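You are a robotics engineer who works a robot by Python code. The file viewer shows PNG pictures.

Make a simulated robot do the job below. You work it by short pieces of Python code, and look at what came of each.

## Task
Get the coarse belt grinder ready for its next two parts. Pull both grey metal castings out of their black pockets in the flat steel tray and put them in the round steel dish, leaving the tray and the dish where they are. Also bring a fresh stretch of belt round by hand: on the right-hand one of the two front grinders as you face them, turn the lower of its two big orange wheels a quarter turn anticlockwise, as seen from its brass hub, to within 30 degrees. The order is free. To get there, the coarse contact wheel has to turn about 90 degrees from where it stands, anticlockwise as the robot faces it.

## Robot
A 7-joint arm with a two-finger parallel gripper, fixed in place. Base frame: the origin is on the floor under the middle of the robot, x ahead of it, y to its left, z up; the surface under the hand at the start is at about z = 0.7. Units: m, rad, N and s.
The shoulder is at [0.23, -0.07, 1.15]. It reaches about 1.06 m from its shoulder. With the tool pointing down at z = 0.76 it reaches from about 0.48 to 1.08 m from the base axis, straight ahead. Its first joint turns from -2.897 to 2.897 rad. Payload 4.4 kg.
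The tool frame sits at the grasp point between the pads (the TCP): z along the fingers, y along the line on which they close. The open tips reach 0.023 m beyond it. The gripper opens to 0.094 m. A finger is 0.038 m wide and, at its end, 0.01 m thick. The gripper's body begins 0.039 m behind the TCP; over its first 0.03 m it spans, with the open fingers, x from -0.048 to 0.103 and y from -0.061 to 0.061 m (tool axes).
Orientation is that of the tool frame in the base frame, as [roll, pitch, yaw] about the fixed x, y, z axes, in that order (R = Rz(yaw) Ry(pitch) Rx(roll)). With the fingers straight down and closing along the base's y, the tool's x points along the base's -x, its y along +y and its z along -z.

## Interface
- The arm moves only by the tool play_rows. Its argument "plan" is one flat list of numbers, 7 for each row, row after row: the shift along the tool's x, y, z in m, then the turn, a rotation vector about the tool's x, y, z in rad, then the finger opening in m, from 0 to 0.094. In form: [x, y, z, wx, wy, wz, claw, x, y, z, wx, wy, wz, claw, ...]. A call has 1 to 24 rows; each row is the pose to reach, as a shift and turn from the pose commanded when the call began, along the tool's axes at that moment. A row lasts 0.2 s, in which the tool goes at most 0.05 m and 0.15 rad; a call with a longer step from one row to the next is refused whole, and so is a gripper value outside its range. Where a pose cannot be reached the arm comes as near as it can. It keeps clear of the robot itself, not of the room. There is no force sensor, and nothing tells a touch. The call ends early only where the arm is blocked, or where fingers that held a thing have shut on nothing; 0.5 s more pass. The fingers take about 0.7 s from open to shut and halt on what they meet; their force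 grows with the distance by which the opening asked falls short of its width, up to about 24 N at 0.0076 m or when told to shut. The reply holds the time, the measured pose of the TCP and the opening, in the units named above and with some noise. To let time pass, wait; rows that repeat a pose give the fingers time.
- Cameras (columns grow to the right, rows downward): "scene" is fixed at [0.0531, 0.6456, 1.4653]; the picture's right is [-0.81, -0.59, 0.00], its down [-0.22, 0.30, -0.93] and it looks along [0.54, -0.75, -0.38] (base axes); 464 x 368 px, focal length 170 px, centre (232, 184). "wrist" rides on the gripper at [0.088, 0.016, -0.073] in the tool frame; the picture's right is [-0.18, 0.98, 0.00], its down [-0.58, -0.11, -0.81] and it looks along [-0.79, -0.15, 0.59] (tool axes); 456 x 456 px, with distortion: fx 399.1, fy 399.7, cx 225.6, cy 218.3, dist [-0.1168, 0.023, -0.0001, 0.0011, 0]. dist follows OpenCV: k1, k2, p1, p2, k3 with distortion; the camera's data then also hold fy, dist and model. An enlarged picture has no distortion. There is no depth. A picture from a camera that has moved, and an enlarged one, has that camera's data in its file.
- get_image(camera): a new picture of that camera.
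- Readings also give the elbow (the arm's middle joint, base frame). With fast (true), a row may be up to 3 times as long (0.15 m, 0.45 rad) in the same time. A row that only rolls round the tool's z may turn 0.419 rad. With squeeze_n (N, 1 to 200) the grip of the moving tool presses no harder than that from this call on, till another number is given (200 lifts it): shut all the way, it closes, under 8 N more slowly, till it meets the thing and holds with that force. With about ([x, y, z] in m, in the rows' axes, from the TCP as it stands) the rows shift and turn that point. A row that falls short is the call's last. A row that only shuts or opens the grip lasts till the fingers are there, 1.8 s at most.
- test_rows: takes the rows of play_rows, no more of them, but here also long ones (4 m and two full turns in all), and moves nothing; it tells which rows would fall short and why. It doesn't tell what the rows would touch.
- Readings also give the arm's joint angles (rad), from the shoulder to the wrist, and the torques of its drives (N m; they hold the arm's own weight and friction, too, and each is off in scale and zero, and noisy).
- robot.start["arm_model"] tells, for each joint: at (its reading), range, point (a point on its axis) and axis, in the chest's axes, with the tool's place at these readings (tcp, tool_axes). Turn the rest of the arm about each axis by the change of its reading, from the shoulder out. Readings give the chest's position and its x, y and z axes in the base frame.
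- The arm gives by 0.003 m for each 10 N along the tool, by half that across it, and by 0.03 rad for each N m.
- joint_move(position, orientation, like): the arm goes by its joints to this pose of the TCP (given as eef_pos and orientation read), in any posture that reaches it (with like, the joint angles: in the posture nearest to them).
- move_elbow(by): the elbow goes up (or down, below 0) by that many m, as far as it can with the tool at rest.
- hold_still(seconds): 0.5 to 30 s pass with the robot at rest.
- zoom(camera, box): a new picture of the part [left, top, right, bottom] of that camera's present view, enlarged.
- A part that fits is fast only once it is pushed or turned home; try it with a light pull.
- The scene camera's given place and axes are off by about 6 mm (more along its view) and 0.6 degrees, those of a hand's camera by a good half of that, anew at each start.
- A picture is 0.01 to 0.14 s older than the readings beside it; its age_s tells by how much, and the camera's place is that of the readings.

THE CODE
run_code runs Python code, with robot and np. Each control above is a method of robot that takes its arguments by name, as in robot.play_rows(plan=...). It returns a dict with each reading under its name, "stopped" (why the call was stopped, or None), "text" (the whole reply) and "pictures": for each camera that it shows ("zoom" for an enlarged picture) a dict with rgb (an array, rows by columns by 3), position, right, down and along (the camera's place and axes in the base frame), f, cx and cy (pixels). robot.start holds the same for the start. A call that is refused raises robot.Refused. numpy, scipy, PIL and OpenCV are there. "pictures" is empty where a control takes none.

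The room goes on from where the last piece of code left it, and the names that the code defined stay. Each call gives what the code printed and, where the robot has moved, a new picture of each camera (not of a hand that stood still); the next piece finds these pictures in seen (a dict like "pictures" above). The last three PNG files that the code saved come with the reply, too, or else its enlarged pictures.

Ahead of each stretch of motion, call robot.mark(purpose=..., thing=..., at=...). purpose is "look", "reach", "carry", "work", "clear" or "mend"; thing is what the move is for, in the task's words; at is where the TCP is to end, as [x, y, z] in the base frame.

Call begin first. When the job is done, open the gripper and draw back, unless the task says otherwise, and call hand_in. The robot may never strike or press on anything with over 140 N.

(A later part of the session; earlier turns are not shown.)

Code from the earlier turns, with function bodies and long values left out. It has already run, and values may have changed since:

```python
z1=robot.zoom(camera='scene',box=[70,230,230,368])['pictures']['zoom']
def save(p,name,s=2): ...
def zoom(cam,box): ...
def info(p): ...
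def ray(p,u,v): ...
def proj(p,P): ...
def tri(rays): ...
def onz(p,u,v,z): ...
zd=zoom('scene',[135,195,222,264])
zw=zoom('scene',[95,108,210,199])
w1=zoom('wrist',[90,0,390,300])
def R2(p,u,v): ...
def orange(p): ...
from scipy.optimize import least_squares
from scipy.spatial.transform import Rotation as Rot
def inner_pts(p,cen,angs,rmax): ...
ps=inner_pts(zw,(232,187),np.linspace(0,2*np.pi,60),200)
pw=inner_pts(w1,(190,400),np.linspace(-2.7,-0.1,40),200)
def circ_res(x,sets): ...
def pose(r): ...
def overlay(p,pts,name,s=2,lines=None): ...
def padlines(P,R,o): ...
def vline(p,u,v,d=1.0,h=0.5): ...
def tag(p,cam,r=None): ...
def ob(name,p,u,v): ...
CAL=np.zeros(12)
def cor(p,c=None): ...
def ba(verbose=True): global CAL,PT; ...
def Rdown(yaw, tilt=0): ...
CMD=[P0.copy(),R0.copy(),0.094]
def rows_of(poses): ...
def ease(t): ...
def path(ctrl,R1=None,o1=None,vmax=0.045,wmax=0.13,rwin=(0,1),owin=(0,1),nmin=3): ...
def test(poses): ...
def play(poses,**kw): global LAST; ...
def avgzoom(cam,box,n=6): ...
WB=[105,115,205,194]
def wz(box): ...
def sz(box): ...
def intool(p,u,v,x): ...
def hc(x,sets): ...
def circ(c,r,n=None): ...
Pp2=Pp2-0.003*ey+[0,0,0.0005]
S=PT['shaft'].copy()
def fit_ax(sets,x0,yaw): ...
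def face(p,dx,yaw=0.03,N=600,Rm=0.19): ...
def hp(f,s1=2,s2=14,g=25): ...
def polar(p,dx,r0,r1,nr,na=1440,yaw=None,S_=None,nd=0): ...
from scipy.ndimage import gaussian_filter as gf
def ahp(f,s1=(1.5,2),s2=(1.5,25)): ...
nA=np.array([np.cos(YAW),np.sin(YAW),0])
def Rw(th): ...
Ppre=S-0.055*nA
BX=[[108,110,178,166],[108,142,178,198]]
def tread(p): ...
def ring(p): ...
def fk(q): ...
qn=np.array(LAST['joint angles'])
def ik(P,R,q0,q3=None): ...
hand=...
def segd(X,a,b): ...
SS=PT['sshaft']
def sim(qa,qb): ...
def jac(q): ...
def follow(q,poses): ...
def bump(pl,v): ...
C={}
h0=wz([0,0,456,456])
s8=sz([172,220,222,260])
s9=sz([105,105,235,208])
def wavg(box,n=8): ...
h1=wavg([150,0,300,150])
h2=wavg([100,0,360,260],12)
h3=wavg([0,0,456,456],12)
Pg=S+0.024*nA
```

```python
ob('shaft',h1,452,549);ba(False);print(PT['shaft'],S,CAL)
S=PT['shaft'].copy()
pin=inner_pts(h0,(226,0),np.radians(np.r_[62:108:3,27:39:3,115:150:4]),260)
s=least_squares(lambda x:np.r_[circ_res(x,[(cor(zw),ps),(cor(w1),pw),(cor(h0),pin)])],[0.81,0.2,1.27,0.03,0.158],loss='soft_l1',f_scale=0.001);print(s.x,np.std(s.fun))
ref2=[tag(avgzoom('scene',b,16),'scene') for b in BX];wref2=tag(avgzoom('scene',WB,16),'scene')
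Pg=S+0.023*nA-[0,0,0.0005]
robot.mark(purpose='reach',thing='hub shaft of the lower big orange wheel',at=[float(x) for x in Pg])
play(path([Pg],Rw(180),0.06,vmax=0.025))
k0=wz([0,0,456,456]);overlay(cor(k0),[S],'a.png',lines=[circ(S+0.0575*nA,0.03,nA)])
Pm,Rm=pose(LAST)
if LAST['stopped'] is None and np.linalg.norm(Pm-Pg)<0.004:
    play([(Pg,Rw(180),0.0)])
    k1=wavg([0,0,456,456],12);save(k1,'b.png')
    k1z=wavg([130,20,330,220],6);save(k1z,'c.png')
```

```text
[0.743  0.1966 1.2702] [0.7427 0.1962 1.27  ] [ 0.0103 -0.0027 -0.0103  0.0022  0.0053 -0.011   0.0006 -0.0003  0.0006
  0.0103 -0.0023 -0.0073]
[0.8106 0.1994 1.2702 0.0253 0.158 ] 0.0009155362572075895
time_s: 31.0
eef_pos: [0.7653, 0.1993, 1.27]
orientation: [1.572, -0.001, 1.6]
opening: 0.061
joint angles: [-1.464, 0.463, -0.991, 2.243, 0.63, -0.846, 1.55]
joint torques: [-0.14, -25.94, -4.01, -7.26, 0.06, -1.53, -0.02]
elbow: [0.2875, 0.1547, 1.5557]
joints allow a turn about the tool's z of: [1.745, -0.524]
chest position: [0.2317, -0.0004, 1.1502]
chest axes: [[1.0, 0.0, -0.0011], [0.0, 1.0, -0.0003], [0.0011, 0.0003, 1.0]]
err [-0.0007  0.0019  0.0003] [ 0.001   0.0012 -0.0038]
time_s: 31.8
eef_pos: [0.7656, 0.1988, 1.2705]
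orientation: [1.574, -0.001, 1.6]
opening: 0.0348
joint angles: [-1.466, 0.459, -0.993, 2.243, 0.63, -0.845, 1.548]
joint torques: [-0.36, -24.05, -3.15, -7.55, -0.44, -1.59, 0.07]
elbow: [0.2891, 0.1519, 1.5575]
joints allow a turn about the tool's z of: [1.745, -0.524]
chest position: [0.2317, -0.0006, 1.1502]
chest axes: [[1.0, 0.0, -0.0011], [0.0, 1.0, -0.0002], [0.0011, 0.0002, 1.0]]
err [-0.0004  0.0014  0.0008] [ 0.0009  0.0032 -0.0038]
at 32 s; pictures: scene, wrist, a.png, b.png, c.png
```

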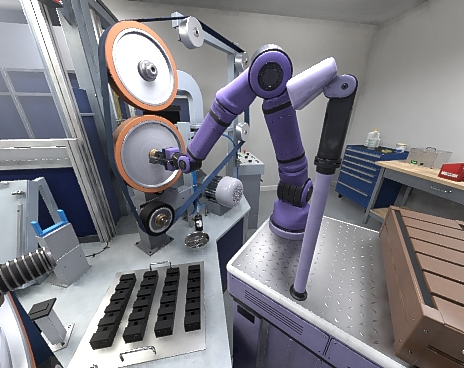

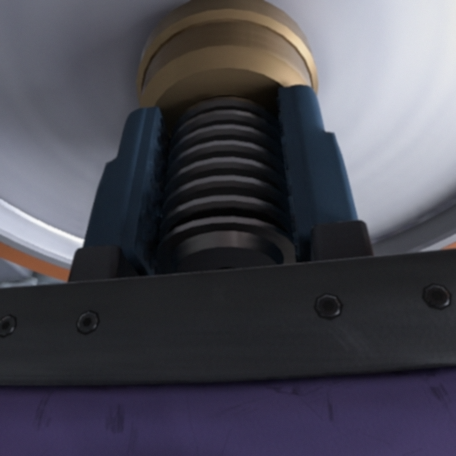

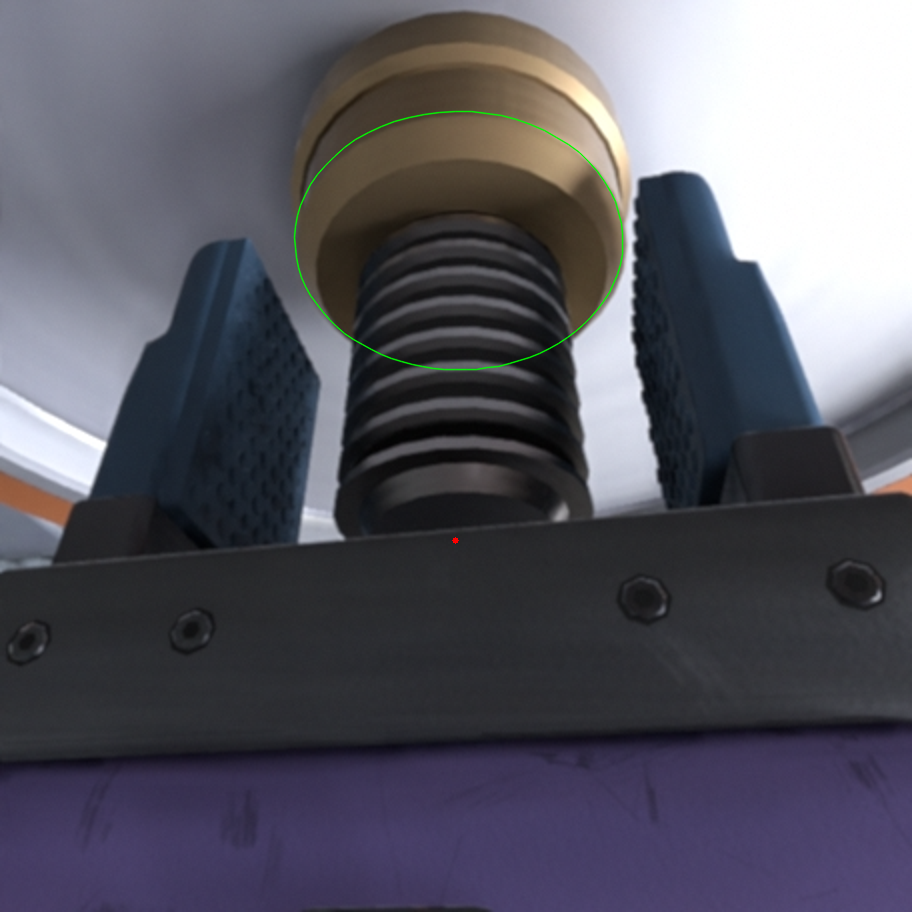

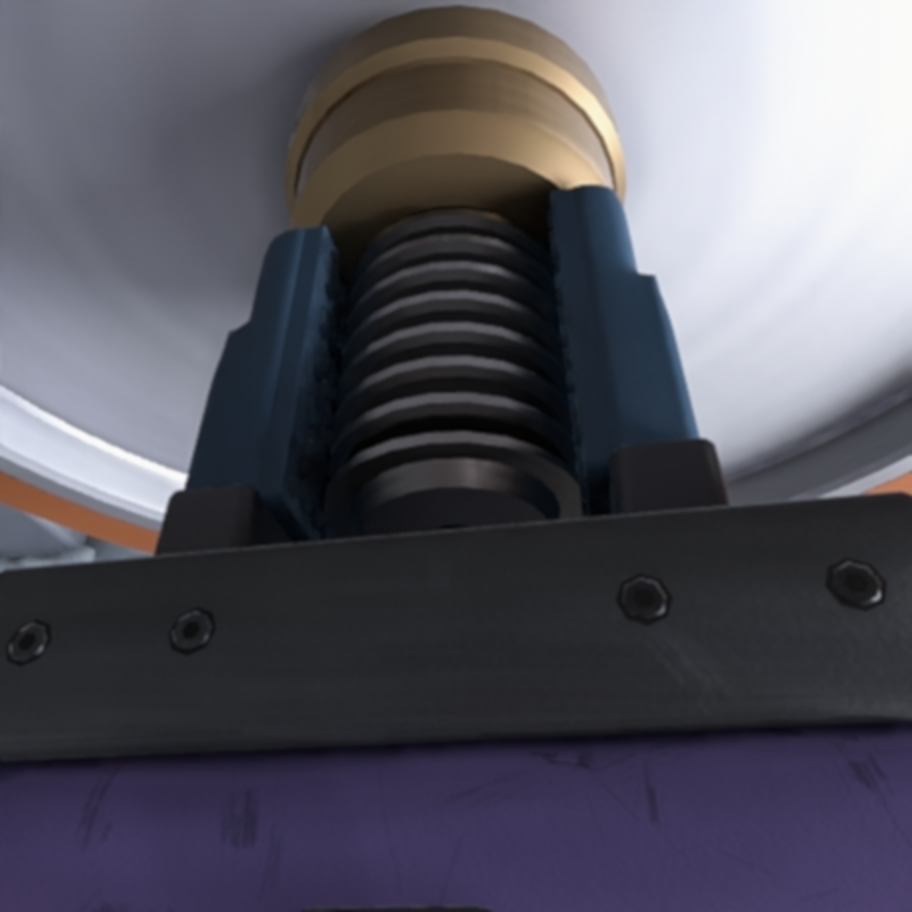

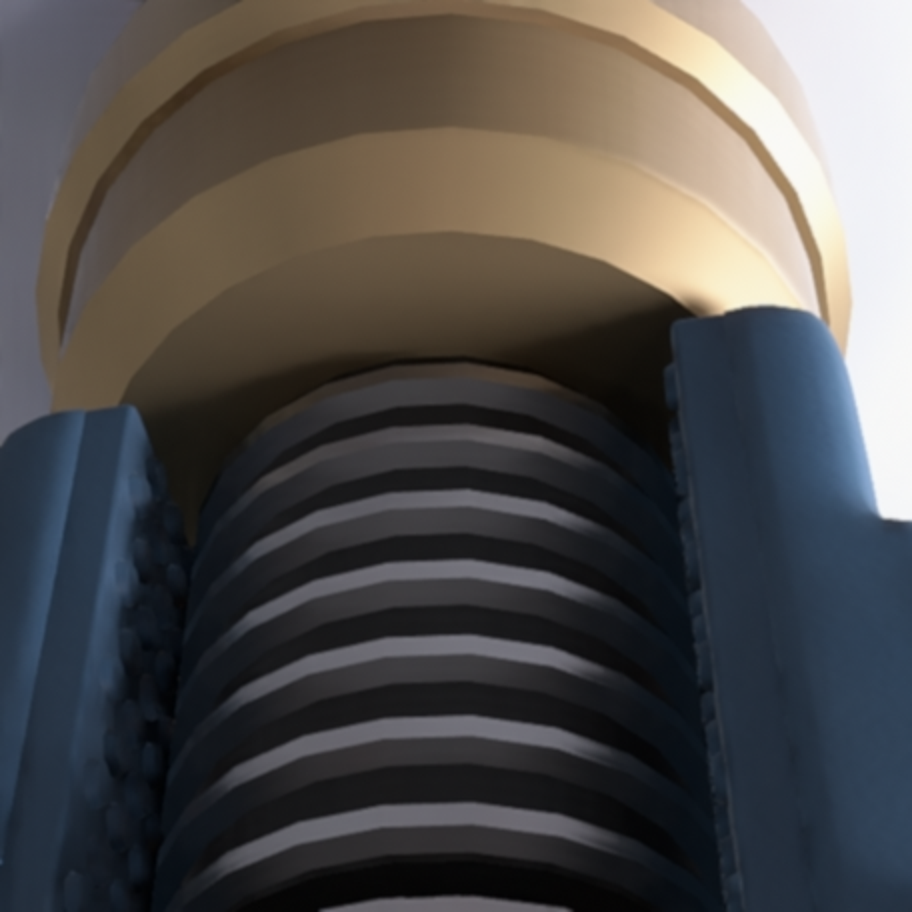

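```python
WBX=[[0,170,110,280],[0,0,150,150],[320,0,456,136],[340,150,456,266]]
kref=[wavg(b,10) for b in WBX]
ref3=[tag(avgzoom('scene',b,16),'scene') for b in BX]
def roll(angs): return [(Pg,Rw(180+a),0.0) for a in angs]
test(roll([3,9,16,23,29,34,37]))
test(roll([3,9,16,23,29,34,37,40,46,53,60,67,74,80,85,88,90]))
save(np.vstack([np.hstack([kref[0]['rgb'],kref[3]['rgb']]),np.repeat(np.hstack([hp(kref[1]['rgb'].astype(np.float32),1.5,12,40),hp(kref[2]['rgb'].astype(np.float32),1.5,12,40)])[...,None],3,2)]),'a.png',1)
```

```text
7 rows; every row is in reach
17 rows; every row is in reach
at 32 s; pictures: scene, wrist, a.png
```

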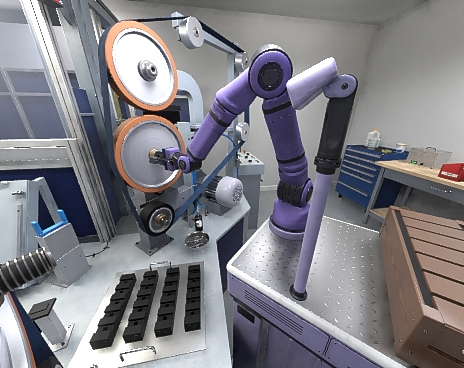

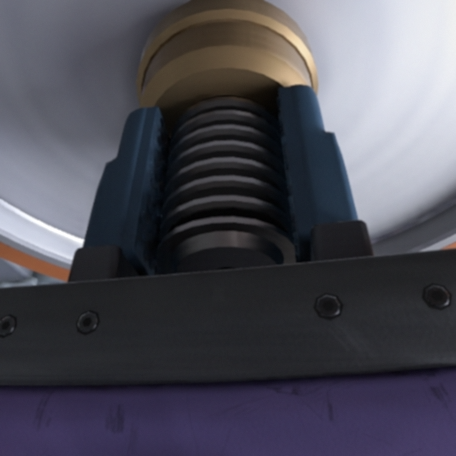

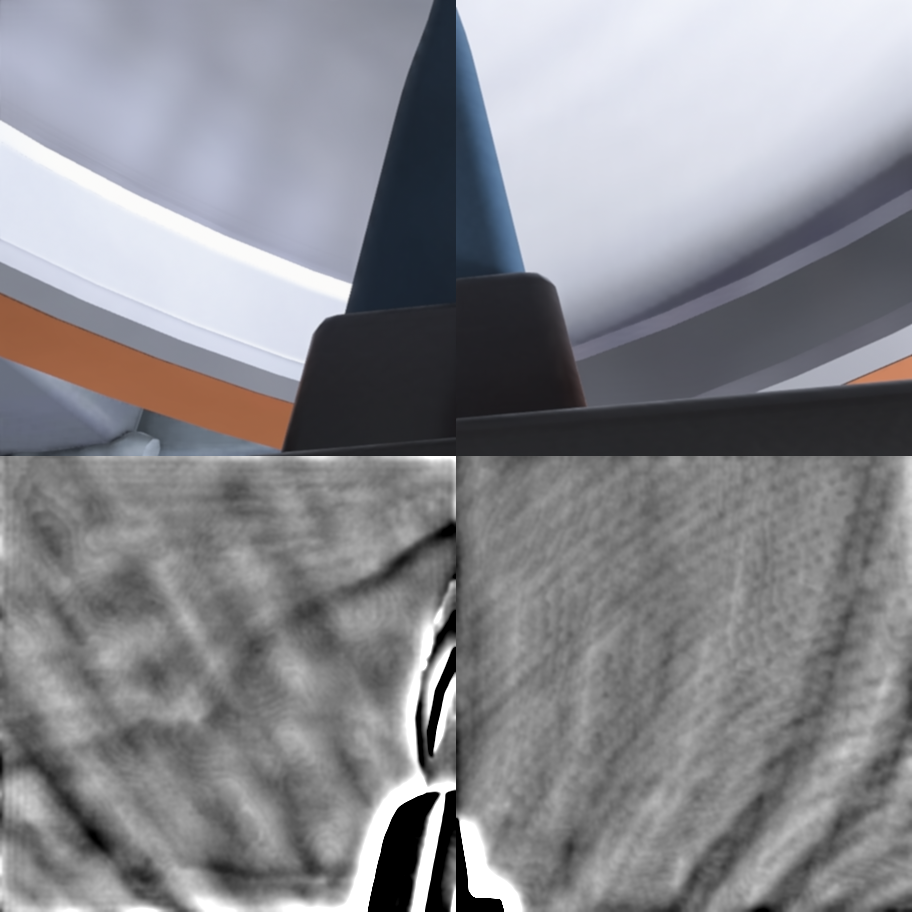

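```python
robot.mark(purpose='work',thing='turn the lower big orange wheel a quarter turn anticlockwise',at=[float(x) for x in Pg])
play(roll([2,6,11,16,19.5,21]))
k2z=wavg([130,20,330,220],6);save(k2z,'a.png')
k21=[wavg(b,10) for b in WBX]
s21=[tag(avgzoom('scene',b,16),'scene') for b in BX]
def tv(p):
    tr=tread(p)[:70];return np.clip(128+10*(tr-gf(tr,(0,25,0))),0,255)[:,360:720]
save(np.vstack([tv(ref2[0]),tv(ref3[0]),tv(s21[0])]),'b.png',4)
save(np.vstack([np.hstack([k21[0]['rgb'],k21[3]['rgb']]),np.repeat(np.hstack([hp(k21[1]['rgb'].astype(np.float32),1.5,12,40),hp(k21[2]['rgb'].astype(np.float32),1.5,12,40)])[...,None],3,2)]),'c.png',1)
```

```text
time_s: 33.3
eef_pos: [0.7656, 0.1989, 1.2708]
orientation: [1.569, 0.361, 1.6]
opening: 0.035
joint angles: [-1.538, 0.517, -1.1, 2.244, 0.599, -0.805, 1.269]
joint torques: [-0.73, -23.37, -4.45, -6.58, 0.33, -0.42, -0.08]
elbow: [0.2729, 0.1765, 1.5471]
joints allow a turn about the tool's z of: [2.094, 0.0]
chest position: [0.2317, -0.0005, 1.1501]
chest axes: [[1.0, 0.0, -0.0012], [0.0, 1.0, -0.0003], [0.0012, 0.0003, 1.0]]
err [-0.0004  0.0015  0.0011] [ 0.0056 -0.0015 -0.0032]
at 33 s; pictures: scene, wrist, a.png, b.png, c.png
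```

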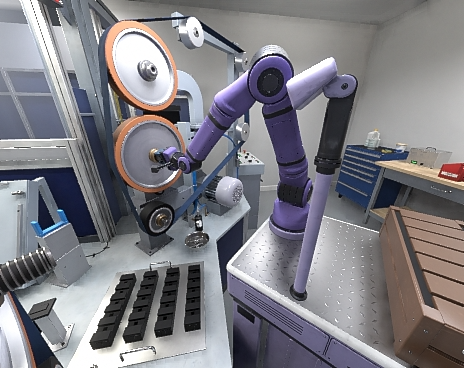

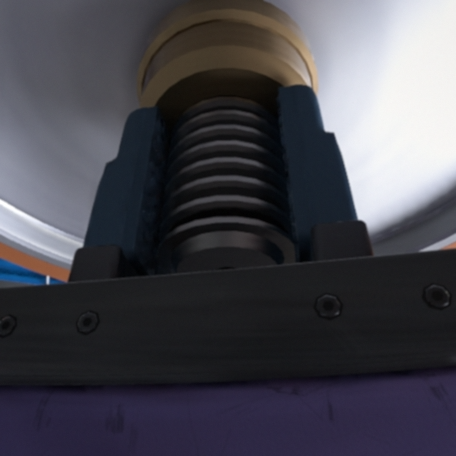

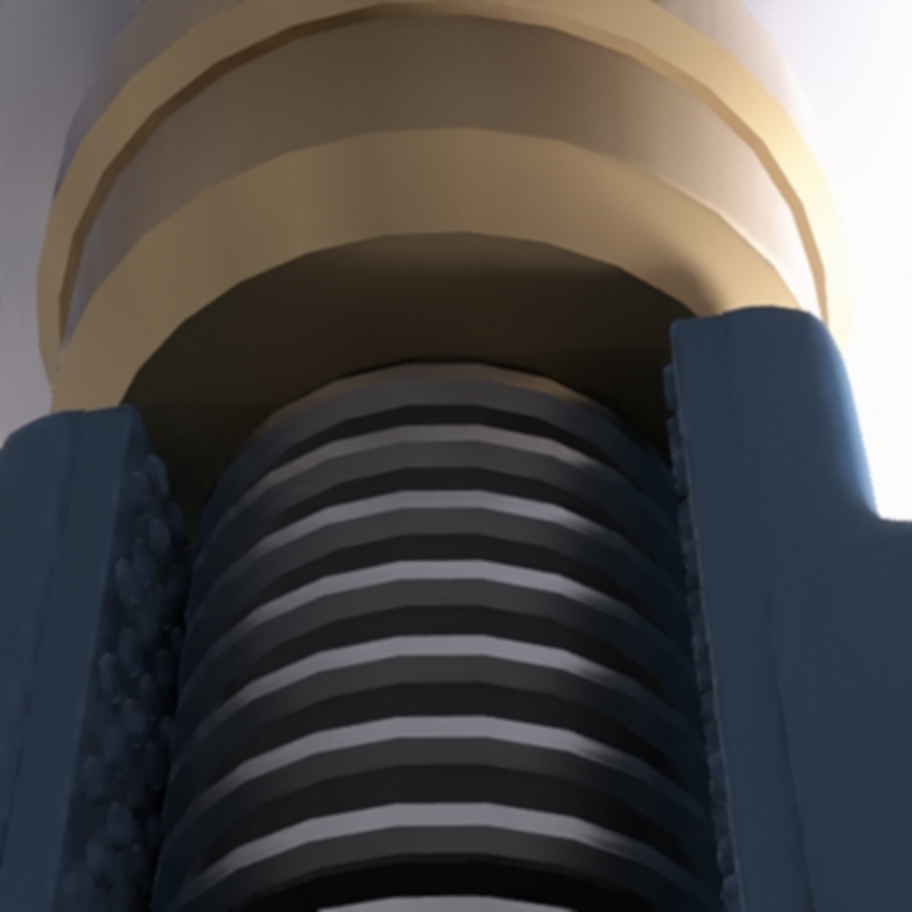

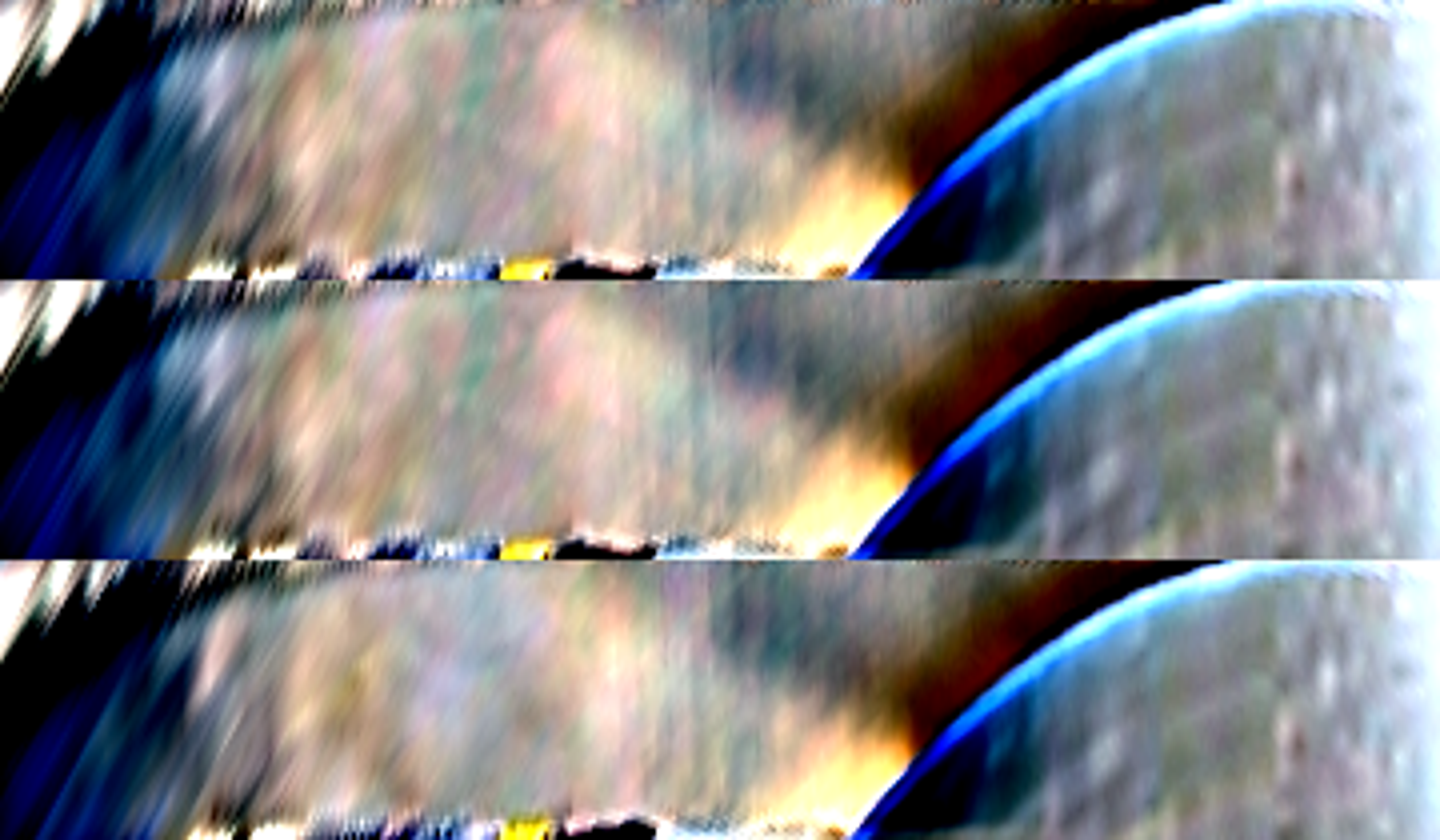

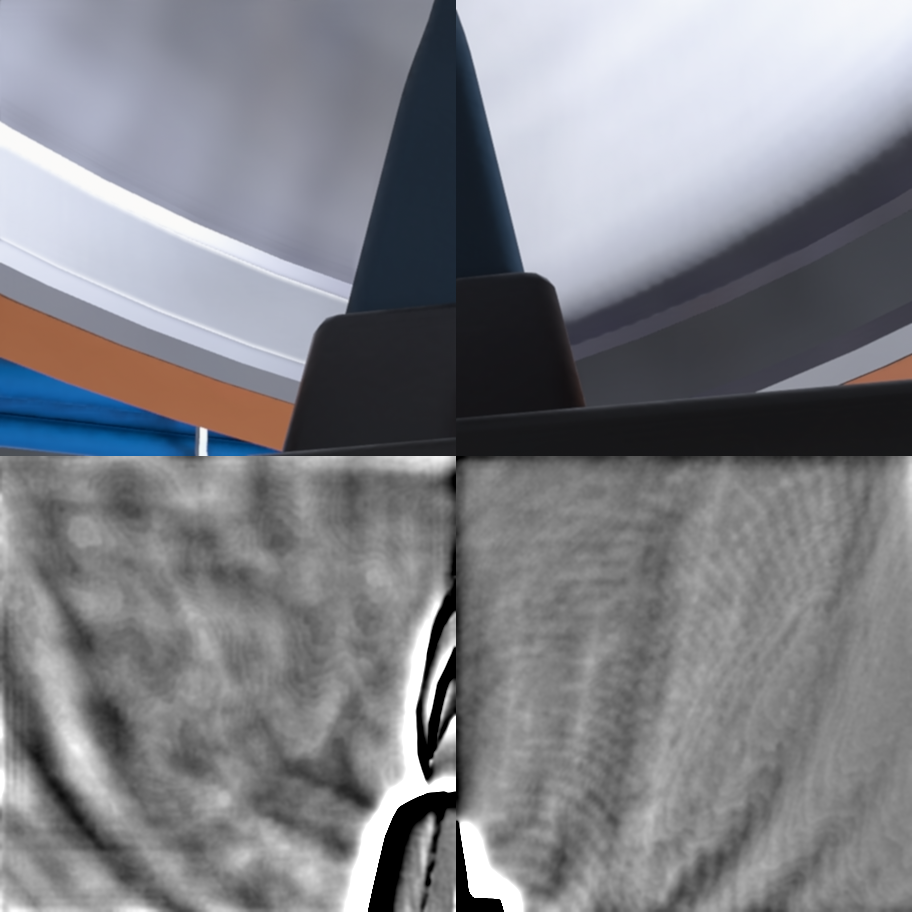

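```python
def facets(p,dx,r0,r1,a0,a1,Ns):
    po=polar(p,dx,r0,r1,60,na=3600).mean(2)
    idx=np.arange(int(a0*10),int(a1*10));po=po[:,idx%3600]
    g=np.gradient(gf(po,(1.5,1)),axis=0);sg=np.sign(g.mean(1)[np.abs(g.mean(1)).argmax()]);g=np.clip(g*sg,0,None)
    g=np.where(g>0.5*g.max(0),g-0.5*g.max(0),0)
    r=(g*np.linspace(r0,r1,60)[:,None]).sum(0)/(g.sum(0)+1e-9);a=np.radians(idx/10)
    t=np.linspace(-1,1,len(a));out=[]
    for N in Ns:
        A=np.c_[np.vander(t,5),np.cos(N*a),np.sin(N*a)];c=np.linalg.lstsq(A,r,rcond=None)[0]
        out.append((round(float(np.hypot(*c[-2:])*1e3),3),N,round(float(np.degrees(np.arctan2(c[-1],c[-2]))/N%(360/N)),2),round(float(np.std(r-A@c)*1e3),3)))
    return sorted(out,reverse=True)[:2]
for p,t in((k1z,0),(k2z,21)):
    print('hub',facets(p,0.052,0.0235,0.0275,130+t,210+t,[20,24,28,32,36,40]),facets(p,0.0575,0.028,0.032,140+t,210+t,[20,24,28,32,36,40]))
for p in(ref3[0],s21[0]): print('ring',facets(p,0.068,0.155,0.161,70,185,[48,56,60,64,72,80,96,120,128]))
for p in(ref3[1],s21[1]): print('ring',facets(p,0.068,0.155,0.161,170,290,[48,56,60,64,72,80,96,120,128]))
def chroma(f): return np.log((f[...,0]+1)/(f[...,1]+1))*100
def xc(A,B,a0,a1,shifts):
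    out=[]
    for s in shifts:
        i=np.arange(int(max(a0,a0-s)*4),int(min(a1,a1-s)*4));x=A[:,i%1440];y=B[:,(i+int(round(s*4)))%1440]
        out.append(np.corrcoef(x.ravel(),y.ravel())[0,1])
    return np.array(out)
sh=np.arange(-10,31,1.)
A=ahp(chroma(tread(ref3[0])[8:58]),(1.5,1.5),(1.5,12));B=ahp(chroma(tread(s21[0])[8:58]),(1.5,1.5),(1.5,12))
print('tread',dict(zip(sh.tolist(),xc(A,B,103,143,sh).round(2).tolist())))
def ringall(ps_): 
    a=ring(ps_[0]);b=ring(ps_[1]);return a,b
def rmap(ps_,f):
    a,b=[ahp(f(x),(1.5,1.5),(1.5,14)) for x in ringall(ps_)];a[:,720:]=b[:,720:];return a[3:24]
for f in(chroma,lambda x:x.mean(2)):
    print('ring',dict(zip(sh.tolist(),xc(rmap(ref3,f),rmap(s21,f),70,255,sh).round(2).tolist())))
```

```text
hub [(0.038, 32, 10.88, 0.044), (0.02, 36, 9.3, 0.049)] [(0.05, 32, 10.97, 0.045), (0.036, 28, 0.27, 0.052)]
hub [(0.044, 32, 8.05, 0.021), (0.028, 28, 7.75, 0.032)] [(0.046, 32, 9.13, 0.064), (0.035, 28, 6.47, 0.067)]
ring [(0.304, 56, 1.91, 4.56), (0.289, 128, 0.68, 4.561)]
ring [(0.364, 64, 2.3, 4.557), (0.295, 48, 1.51, 4.559)]
ring [(0.075, 64, 0.27, 0.097), (0.023, 96, 1.81, 0.109)]
ring [(0.049, 64, 2.07, 0.101), (0.037, 60, 1.19, 0.104)]
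tread {-10.0: -0.02, -9.0: -0.06, -8.0: -0.08, -7.0: -0.19, -6.0: -0.31, -5.0: -0.26, -4.0: -0.09, -3.0: -0.03, -2.0: 0.12, -1.0: 0.36, 0.0: 0.5, 1.0: 0.35, 2.0: 0.23, 3.0: 0.12, 4.0: 0.0, 5.0: -0.1, 6.0: -0.13, 7.0: -0.09, 8.0: -0.11, 9.0: -0.08, 10.0: 0.04, 11.0: 0.03, 12.0: -0.05, 13.0: -0.15, 14.0: -0.14, 15.0: 0.04, 16.0: 0.12, 17.0: -0.02, 18.0: 0.08, 19.0: 0.47, 20.0: 0.3, 21.0: -0.11, 22.0: -0.21, 23.0: -0.17, 24.0: -0.22, 25.0: -0.21, 26.0: -0.13, 27.0: 0.09, 28.0: 0.33, 29.0: 0.15, 30.0: -0.24}
ring {-10.0: -0.1, -9.0: -0.07, -8.0: -0.03, -7.0: 0.02, -6.0: 0.08, -5.0: 0.08, -4.0: 0.05, -3.0: 0.1, -2.0: 0.22, -1.0: 0.41, 0.0: 0.7, 1.0: 0.43, 2.0: 0.23, 3.0: 0.11, 4.0: 0.04, 5.0: 0.02, 6.0: 0.02, 7.0: 0.02, 8.0: 0.0, 9.0: -0.02, 10.0: -0.05, 11.0: -0.06, 12.0: -0.08, 13.0: -0.09, 14.0: -0.09, 15.0: -0.09, 16.0: -0.05, 17.0: 0.05, 18.0: 0.18, 19.0: 0.22, 20.0: 0.1, 21.0: -0.03, 22.0: -0.1, 23.0: -0.09, 24.0: -0.05, 25.0: -0.03, 26.0: -0.06, 27.0: -0.07, 28.0: -0.07, 29.0: -0.07, 30.0: -0.06}
ring {-10.0: -0.03, -9.0: -0.02, -8.0: -0.02, -7.0: -0.02, -6.0: -0.01, -5.0: 0.02, -4.0: 0.09, -3.0: 0.19, -2.0: 0.34, -1.0: 0.59, 0.0: 0.95, 1.0: 0.58, 2.0: 0.32, 3.0: 0.15, 4.0: 0.03, 5.0: -0.02, 6.0: -0.05, 7.0: -0.05, 8.0: -0.03, 9.0: -0.01, 10.0: -0.01, 11.0: -0.02, 12.0: -0.03, 13.0: -0.05, 14.0: -0.05, 15.0: -0.05, 16.0: -0.04, 17.0: -0.02, 18.0: 0.0, 19.0: 0.03, 20.0: 0.02, 21.0: 0.0, 22.0: -0.0, 23.0: -0.01, 24.0: -0.04, 25.0: -0.06, 26.0: -0.08, 27.0: -0.08, 28.0: -0.07, 29.0: -0.05, 30.0: -0.05}
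at 33 s; pictures: none, as the robot has not moved
```

```python
pl=roll([23.5,28,34,40,46,52,58,64,70,76,82,87,91,93.5,95])
t=robot.test_rows(plan=rows_of(pl))['text'];print(t)
if 'every row' in t:
    robot.mark(purpose='work',thing='turn the lower big orange wheel a quarter turn anticlockwise',at=[float(x) for x in Pg])
    play(pl)
    k3z=wavg([130,20,330,220],6);save(k3z,'a.png')
    s95=[tag(avgzoom('scene',b,24),'scene') for b in BX]
    print('ring',facets(s95[1],0.068,0.155,0.161,170,280,[64]))
    print('hub',facets(k3z,0.052,0.0235,0.0275,225,305,[32]))
    for p,t in((k1z,0),(k2z,21),(k3z,95)): print('shaft',facets(p,0.0125,0.0172,0.0195,140+t,200+t,[20,24,28]))
    M=[rmap(x,chroma) for x in(ref3,s21,s95)]
    sh=np.arange(25,125,0.5)
    for nm,A,B in(('0->end',M[0]-M[1],M[2]-M[1]),('21->end',M[1]-M[0],M[2]-M[0]),('raw',M[0],M[2])):
        c=xc(A,B,60,265,sh);i=np.argsort(-c)[:5];print(nm,sh[i],c[i].round(2),c.std().round(3))
```

```text
every row is in reach
time_s: 36.6
eef_pos: [0.766, 0.1992, 1.272]
orientation: [-1.497, 1.482, -1.463]
opening: 0.034
joint angles: [-1.56, 0.543, -1.134, 2.244, 0.578, -0.794, 0.012]
joint torques: [0.24, -20.44, -4.68, -3.95, 1.31, 1.18, -0.29]
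elbow: [0.2708, 0.1856, 1.5403]
joints allow a turn about the tool's z of: [3.316, 0.0]
chest position: [0.2315, -0.0004, 1.1502]
chest axes: [[1.0, -0.0001, -0.0009], [0.0001, 1.0, -0.0004], [0.0009, 0.0004, 1.0]]
err [0.     0.0018 0.0023] [-0.0011 -0.0066  0.0013]
ring [(0.082, 64, 5.04, 0.102)]
hub [(0.138, 32, 10.4, 0.803)]
shaft [(0.041, 24, 12.96, 0.023), (0.04, 20, 0.89, 0.025)]
shaft [(0.046, 28, 4.27, 0.018), (0.013, 20, 11.58, 0.035)]
shaft [(0.256, 20, 12.7, 0.29), (0.194, 24, 6.64, 0.305)]
0->end [83.5 84.  83.  82.5 84.5] [0.48 0.44 0.43 0.32 0.31] 0.156
21->end [64.5 65.  64.  65.5 63.5] [0.5  0.46 0.45 0.35 0.32] 0.152
raw [ 83.5  84.   83.  103.5 103. ] [0.23 0.21 0.2  0.2  0.2 ] 0.099
at 37 s; pictures: scene, wrist, a.png
```

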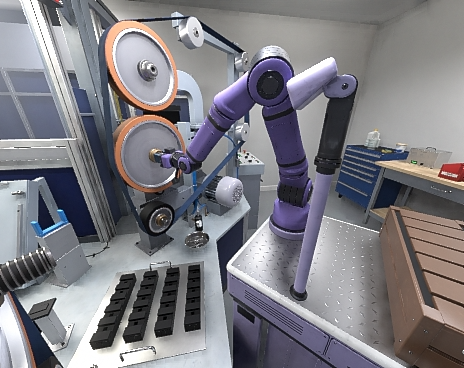

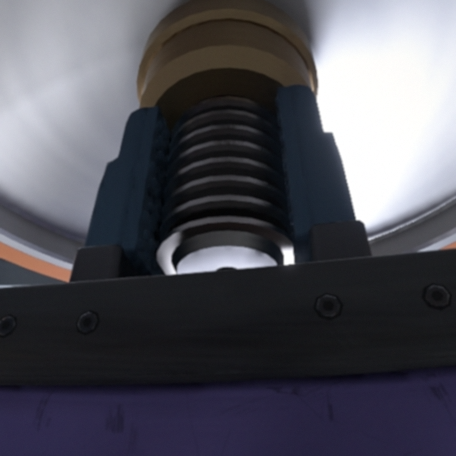

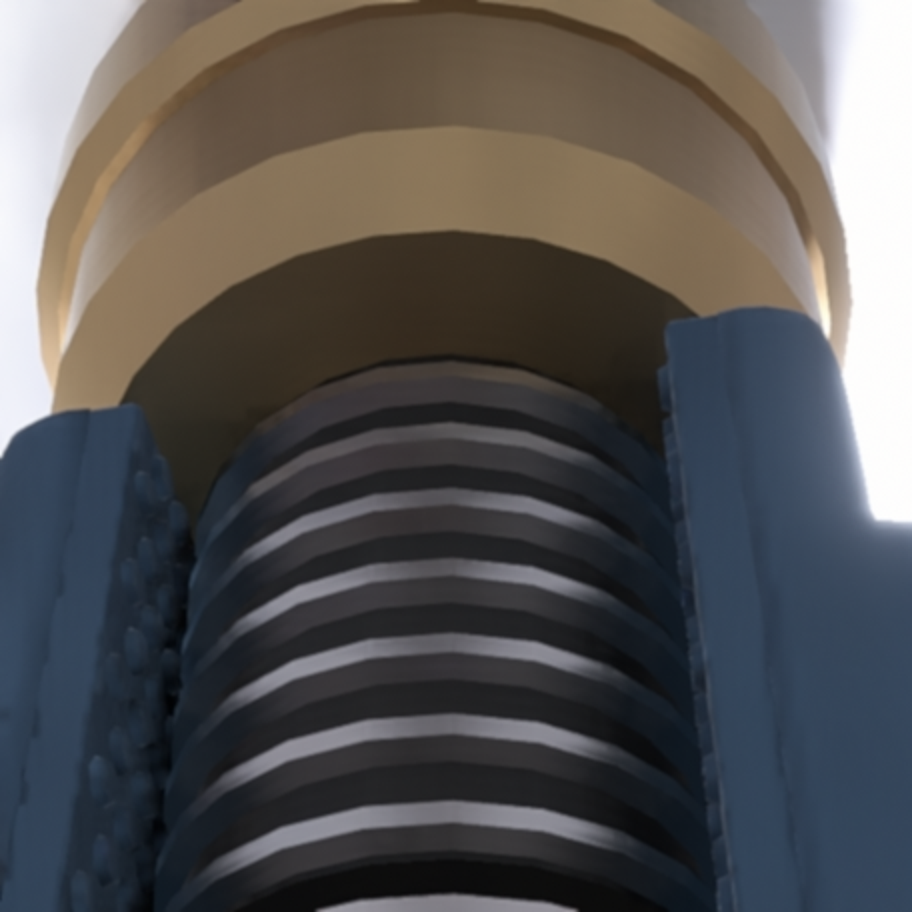

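```python
Re=CMD[1].copy();Pe=S-0.10*nA+[0,0,0.0]
back=[(p,r,0.094) for p,r,o in path([Pe],vmax=0.03)]
pl=[(Pg,Re,0.07)]+back
t=robot.test_rows(plan=rows_of(pl))['text'];print(t)
if 'every row' in t:
    robot.mark(purpose='clear',thing='lower big orange wheel',at=[float(x) for x in Pe])
    play(pl)
    sE=[tag(avgzoom('scene',b,24),'scene') for b in BX]
    print('ring',facets(sE[1],0.068,0.155,0.161,170,280,[64]))
    c=xc(M[0]-M[1],rmap(sE,chroma)-M[1],60,265,sh);i=np.argsort(-c)[:4];print(sh[i],c[i].round(2))
    f1=sz([70,230,230,368]);save(np.hstack([z1['rgb'],f1['rgb']]),'a.png',1.5)
    f2=sz([135,195,222,264]);save(np.hstack([zd['rgb'],f2['rgb']]),'b.png',1.5)
```

```text
every row is in reach
time_s: 39.5
eef_pos: [0.6449, 0.1966, 1.2699]
orientation: [-1.582, 1.487, -1.548]
opening: 0.094
joint angles: [-1.977, 0.396, -1.307, 2.475, 0.798, -0.911, -0.175]
joint torques: [0.27, -15.84, -3.48, -6.73, -0.02, -1.39, 0.0]
elbow: [0.1917, 0.1217, 1.5776]
joints allow a turn about the tool's z of: [3.316, -0.175]
chest position: [0.2315, -0.0004, 1.1502]
chest axes: [[1.0, 0.0, -0.0009], [0.0, 1.0, -0.0003], [0.0009, 0.0003, 1.0]]
err [ 0.0018  0.0033 -0.0003] [0.0034 0.0011 0.001 ]
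ring [(0.088, 64, 5.22, 0.108)]
[83.5 84.  83.  84.5] [0.46 0.42 0.4  0.3 ]
at 40 s; pictures: scene, wrist, a.png, b.png
```

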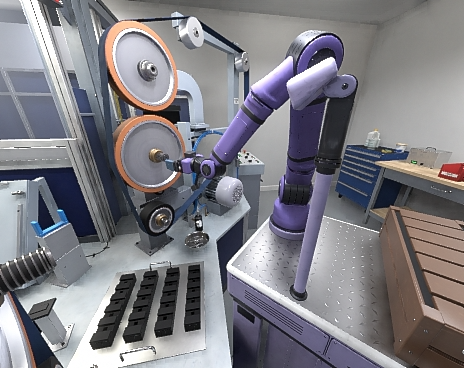

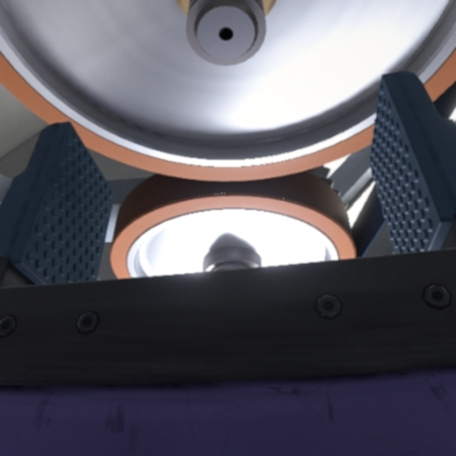

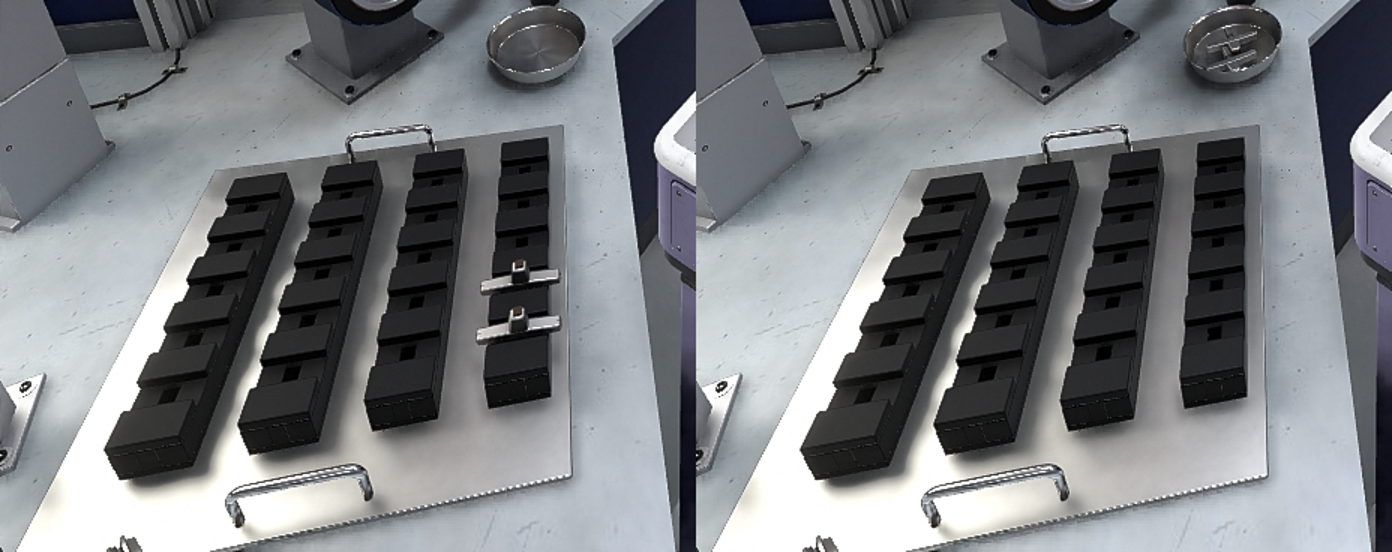

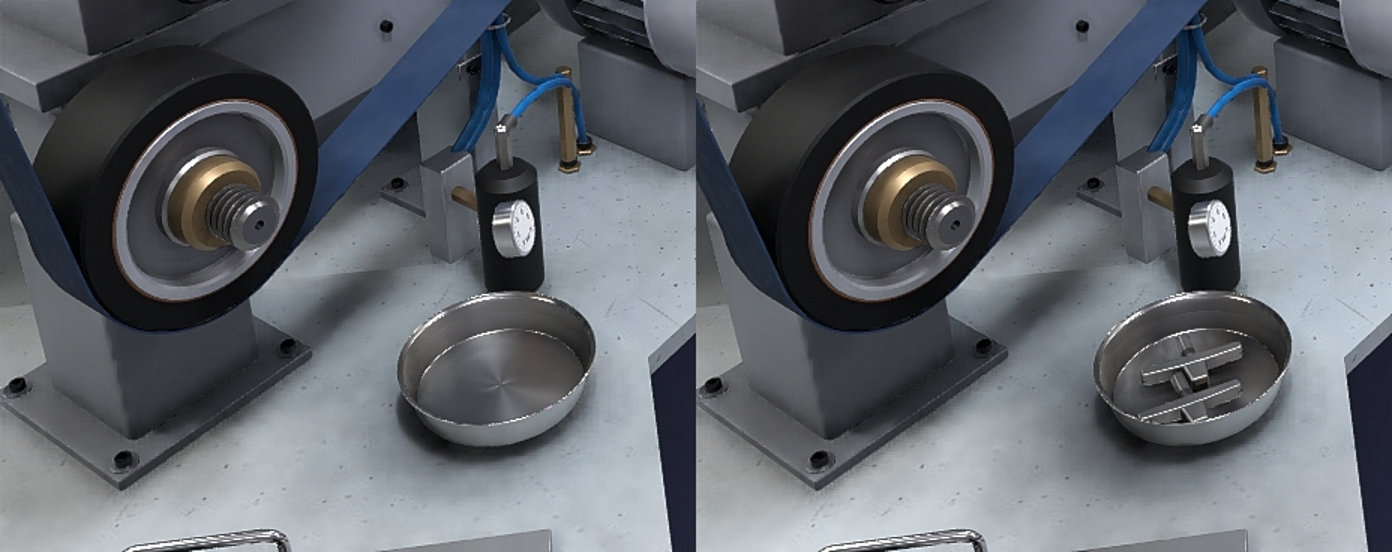

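Request:
hand_in()

```text
Handed in.
```

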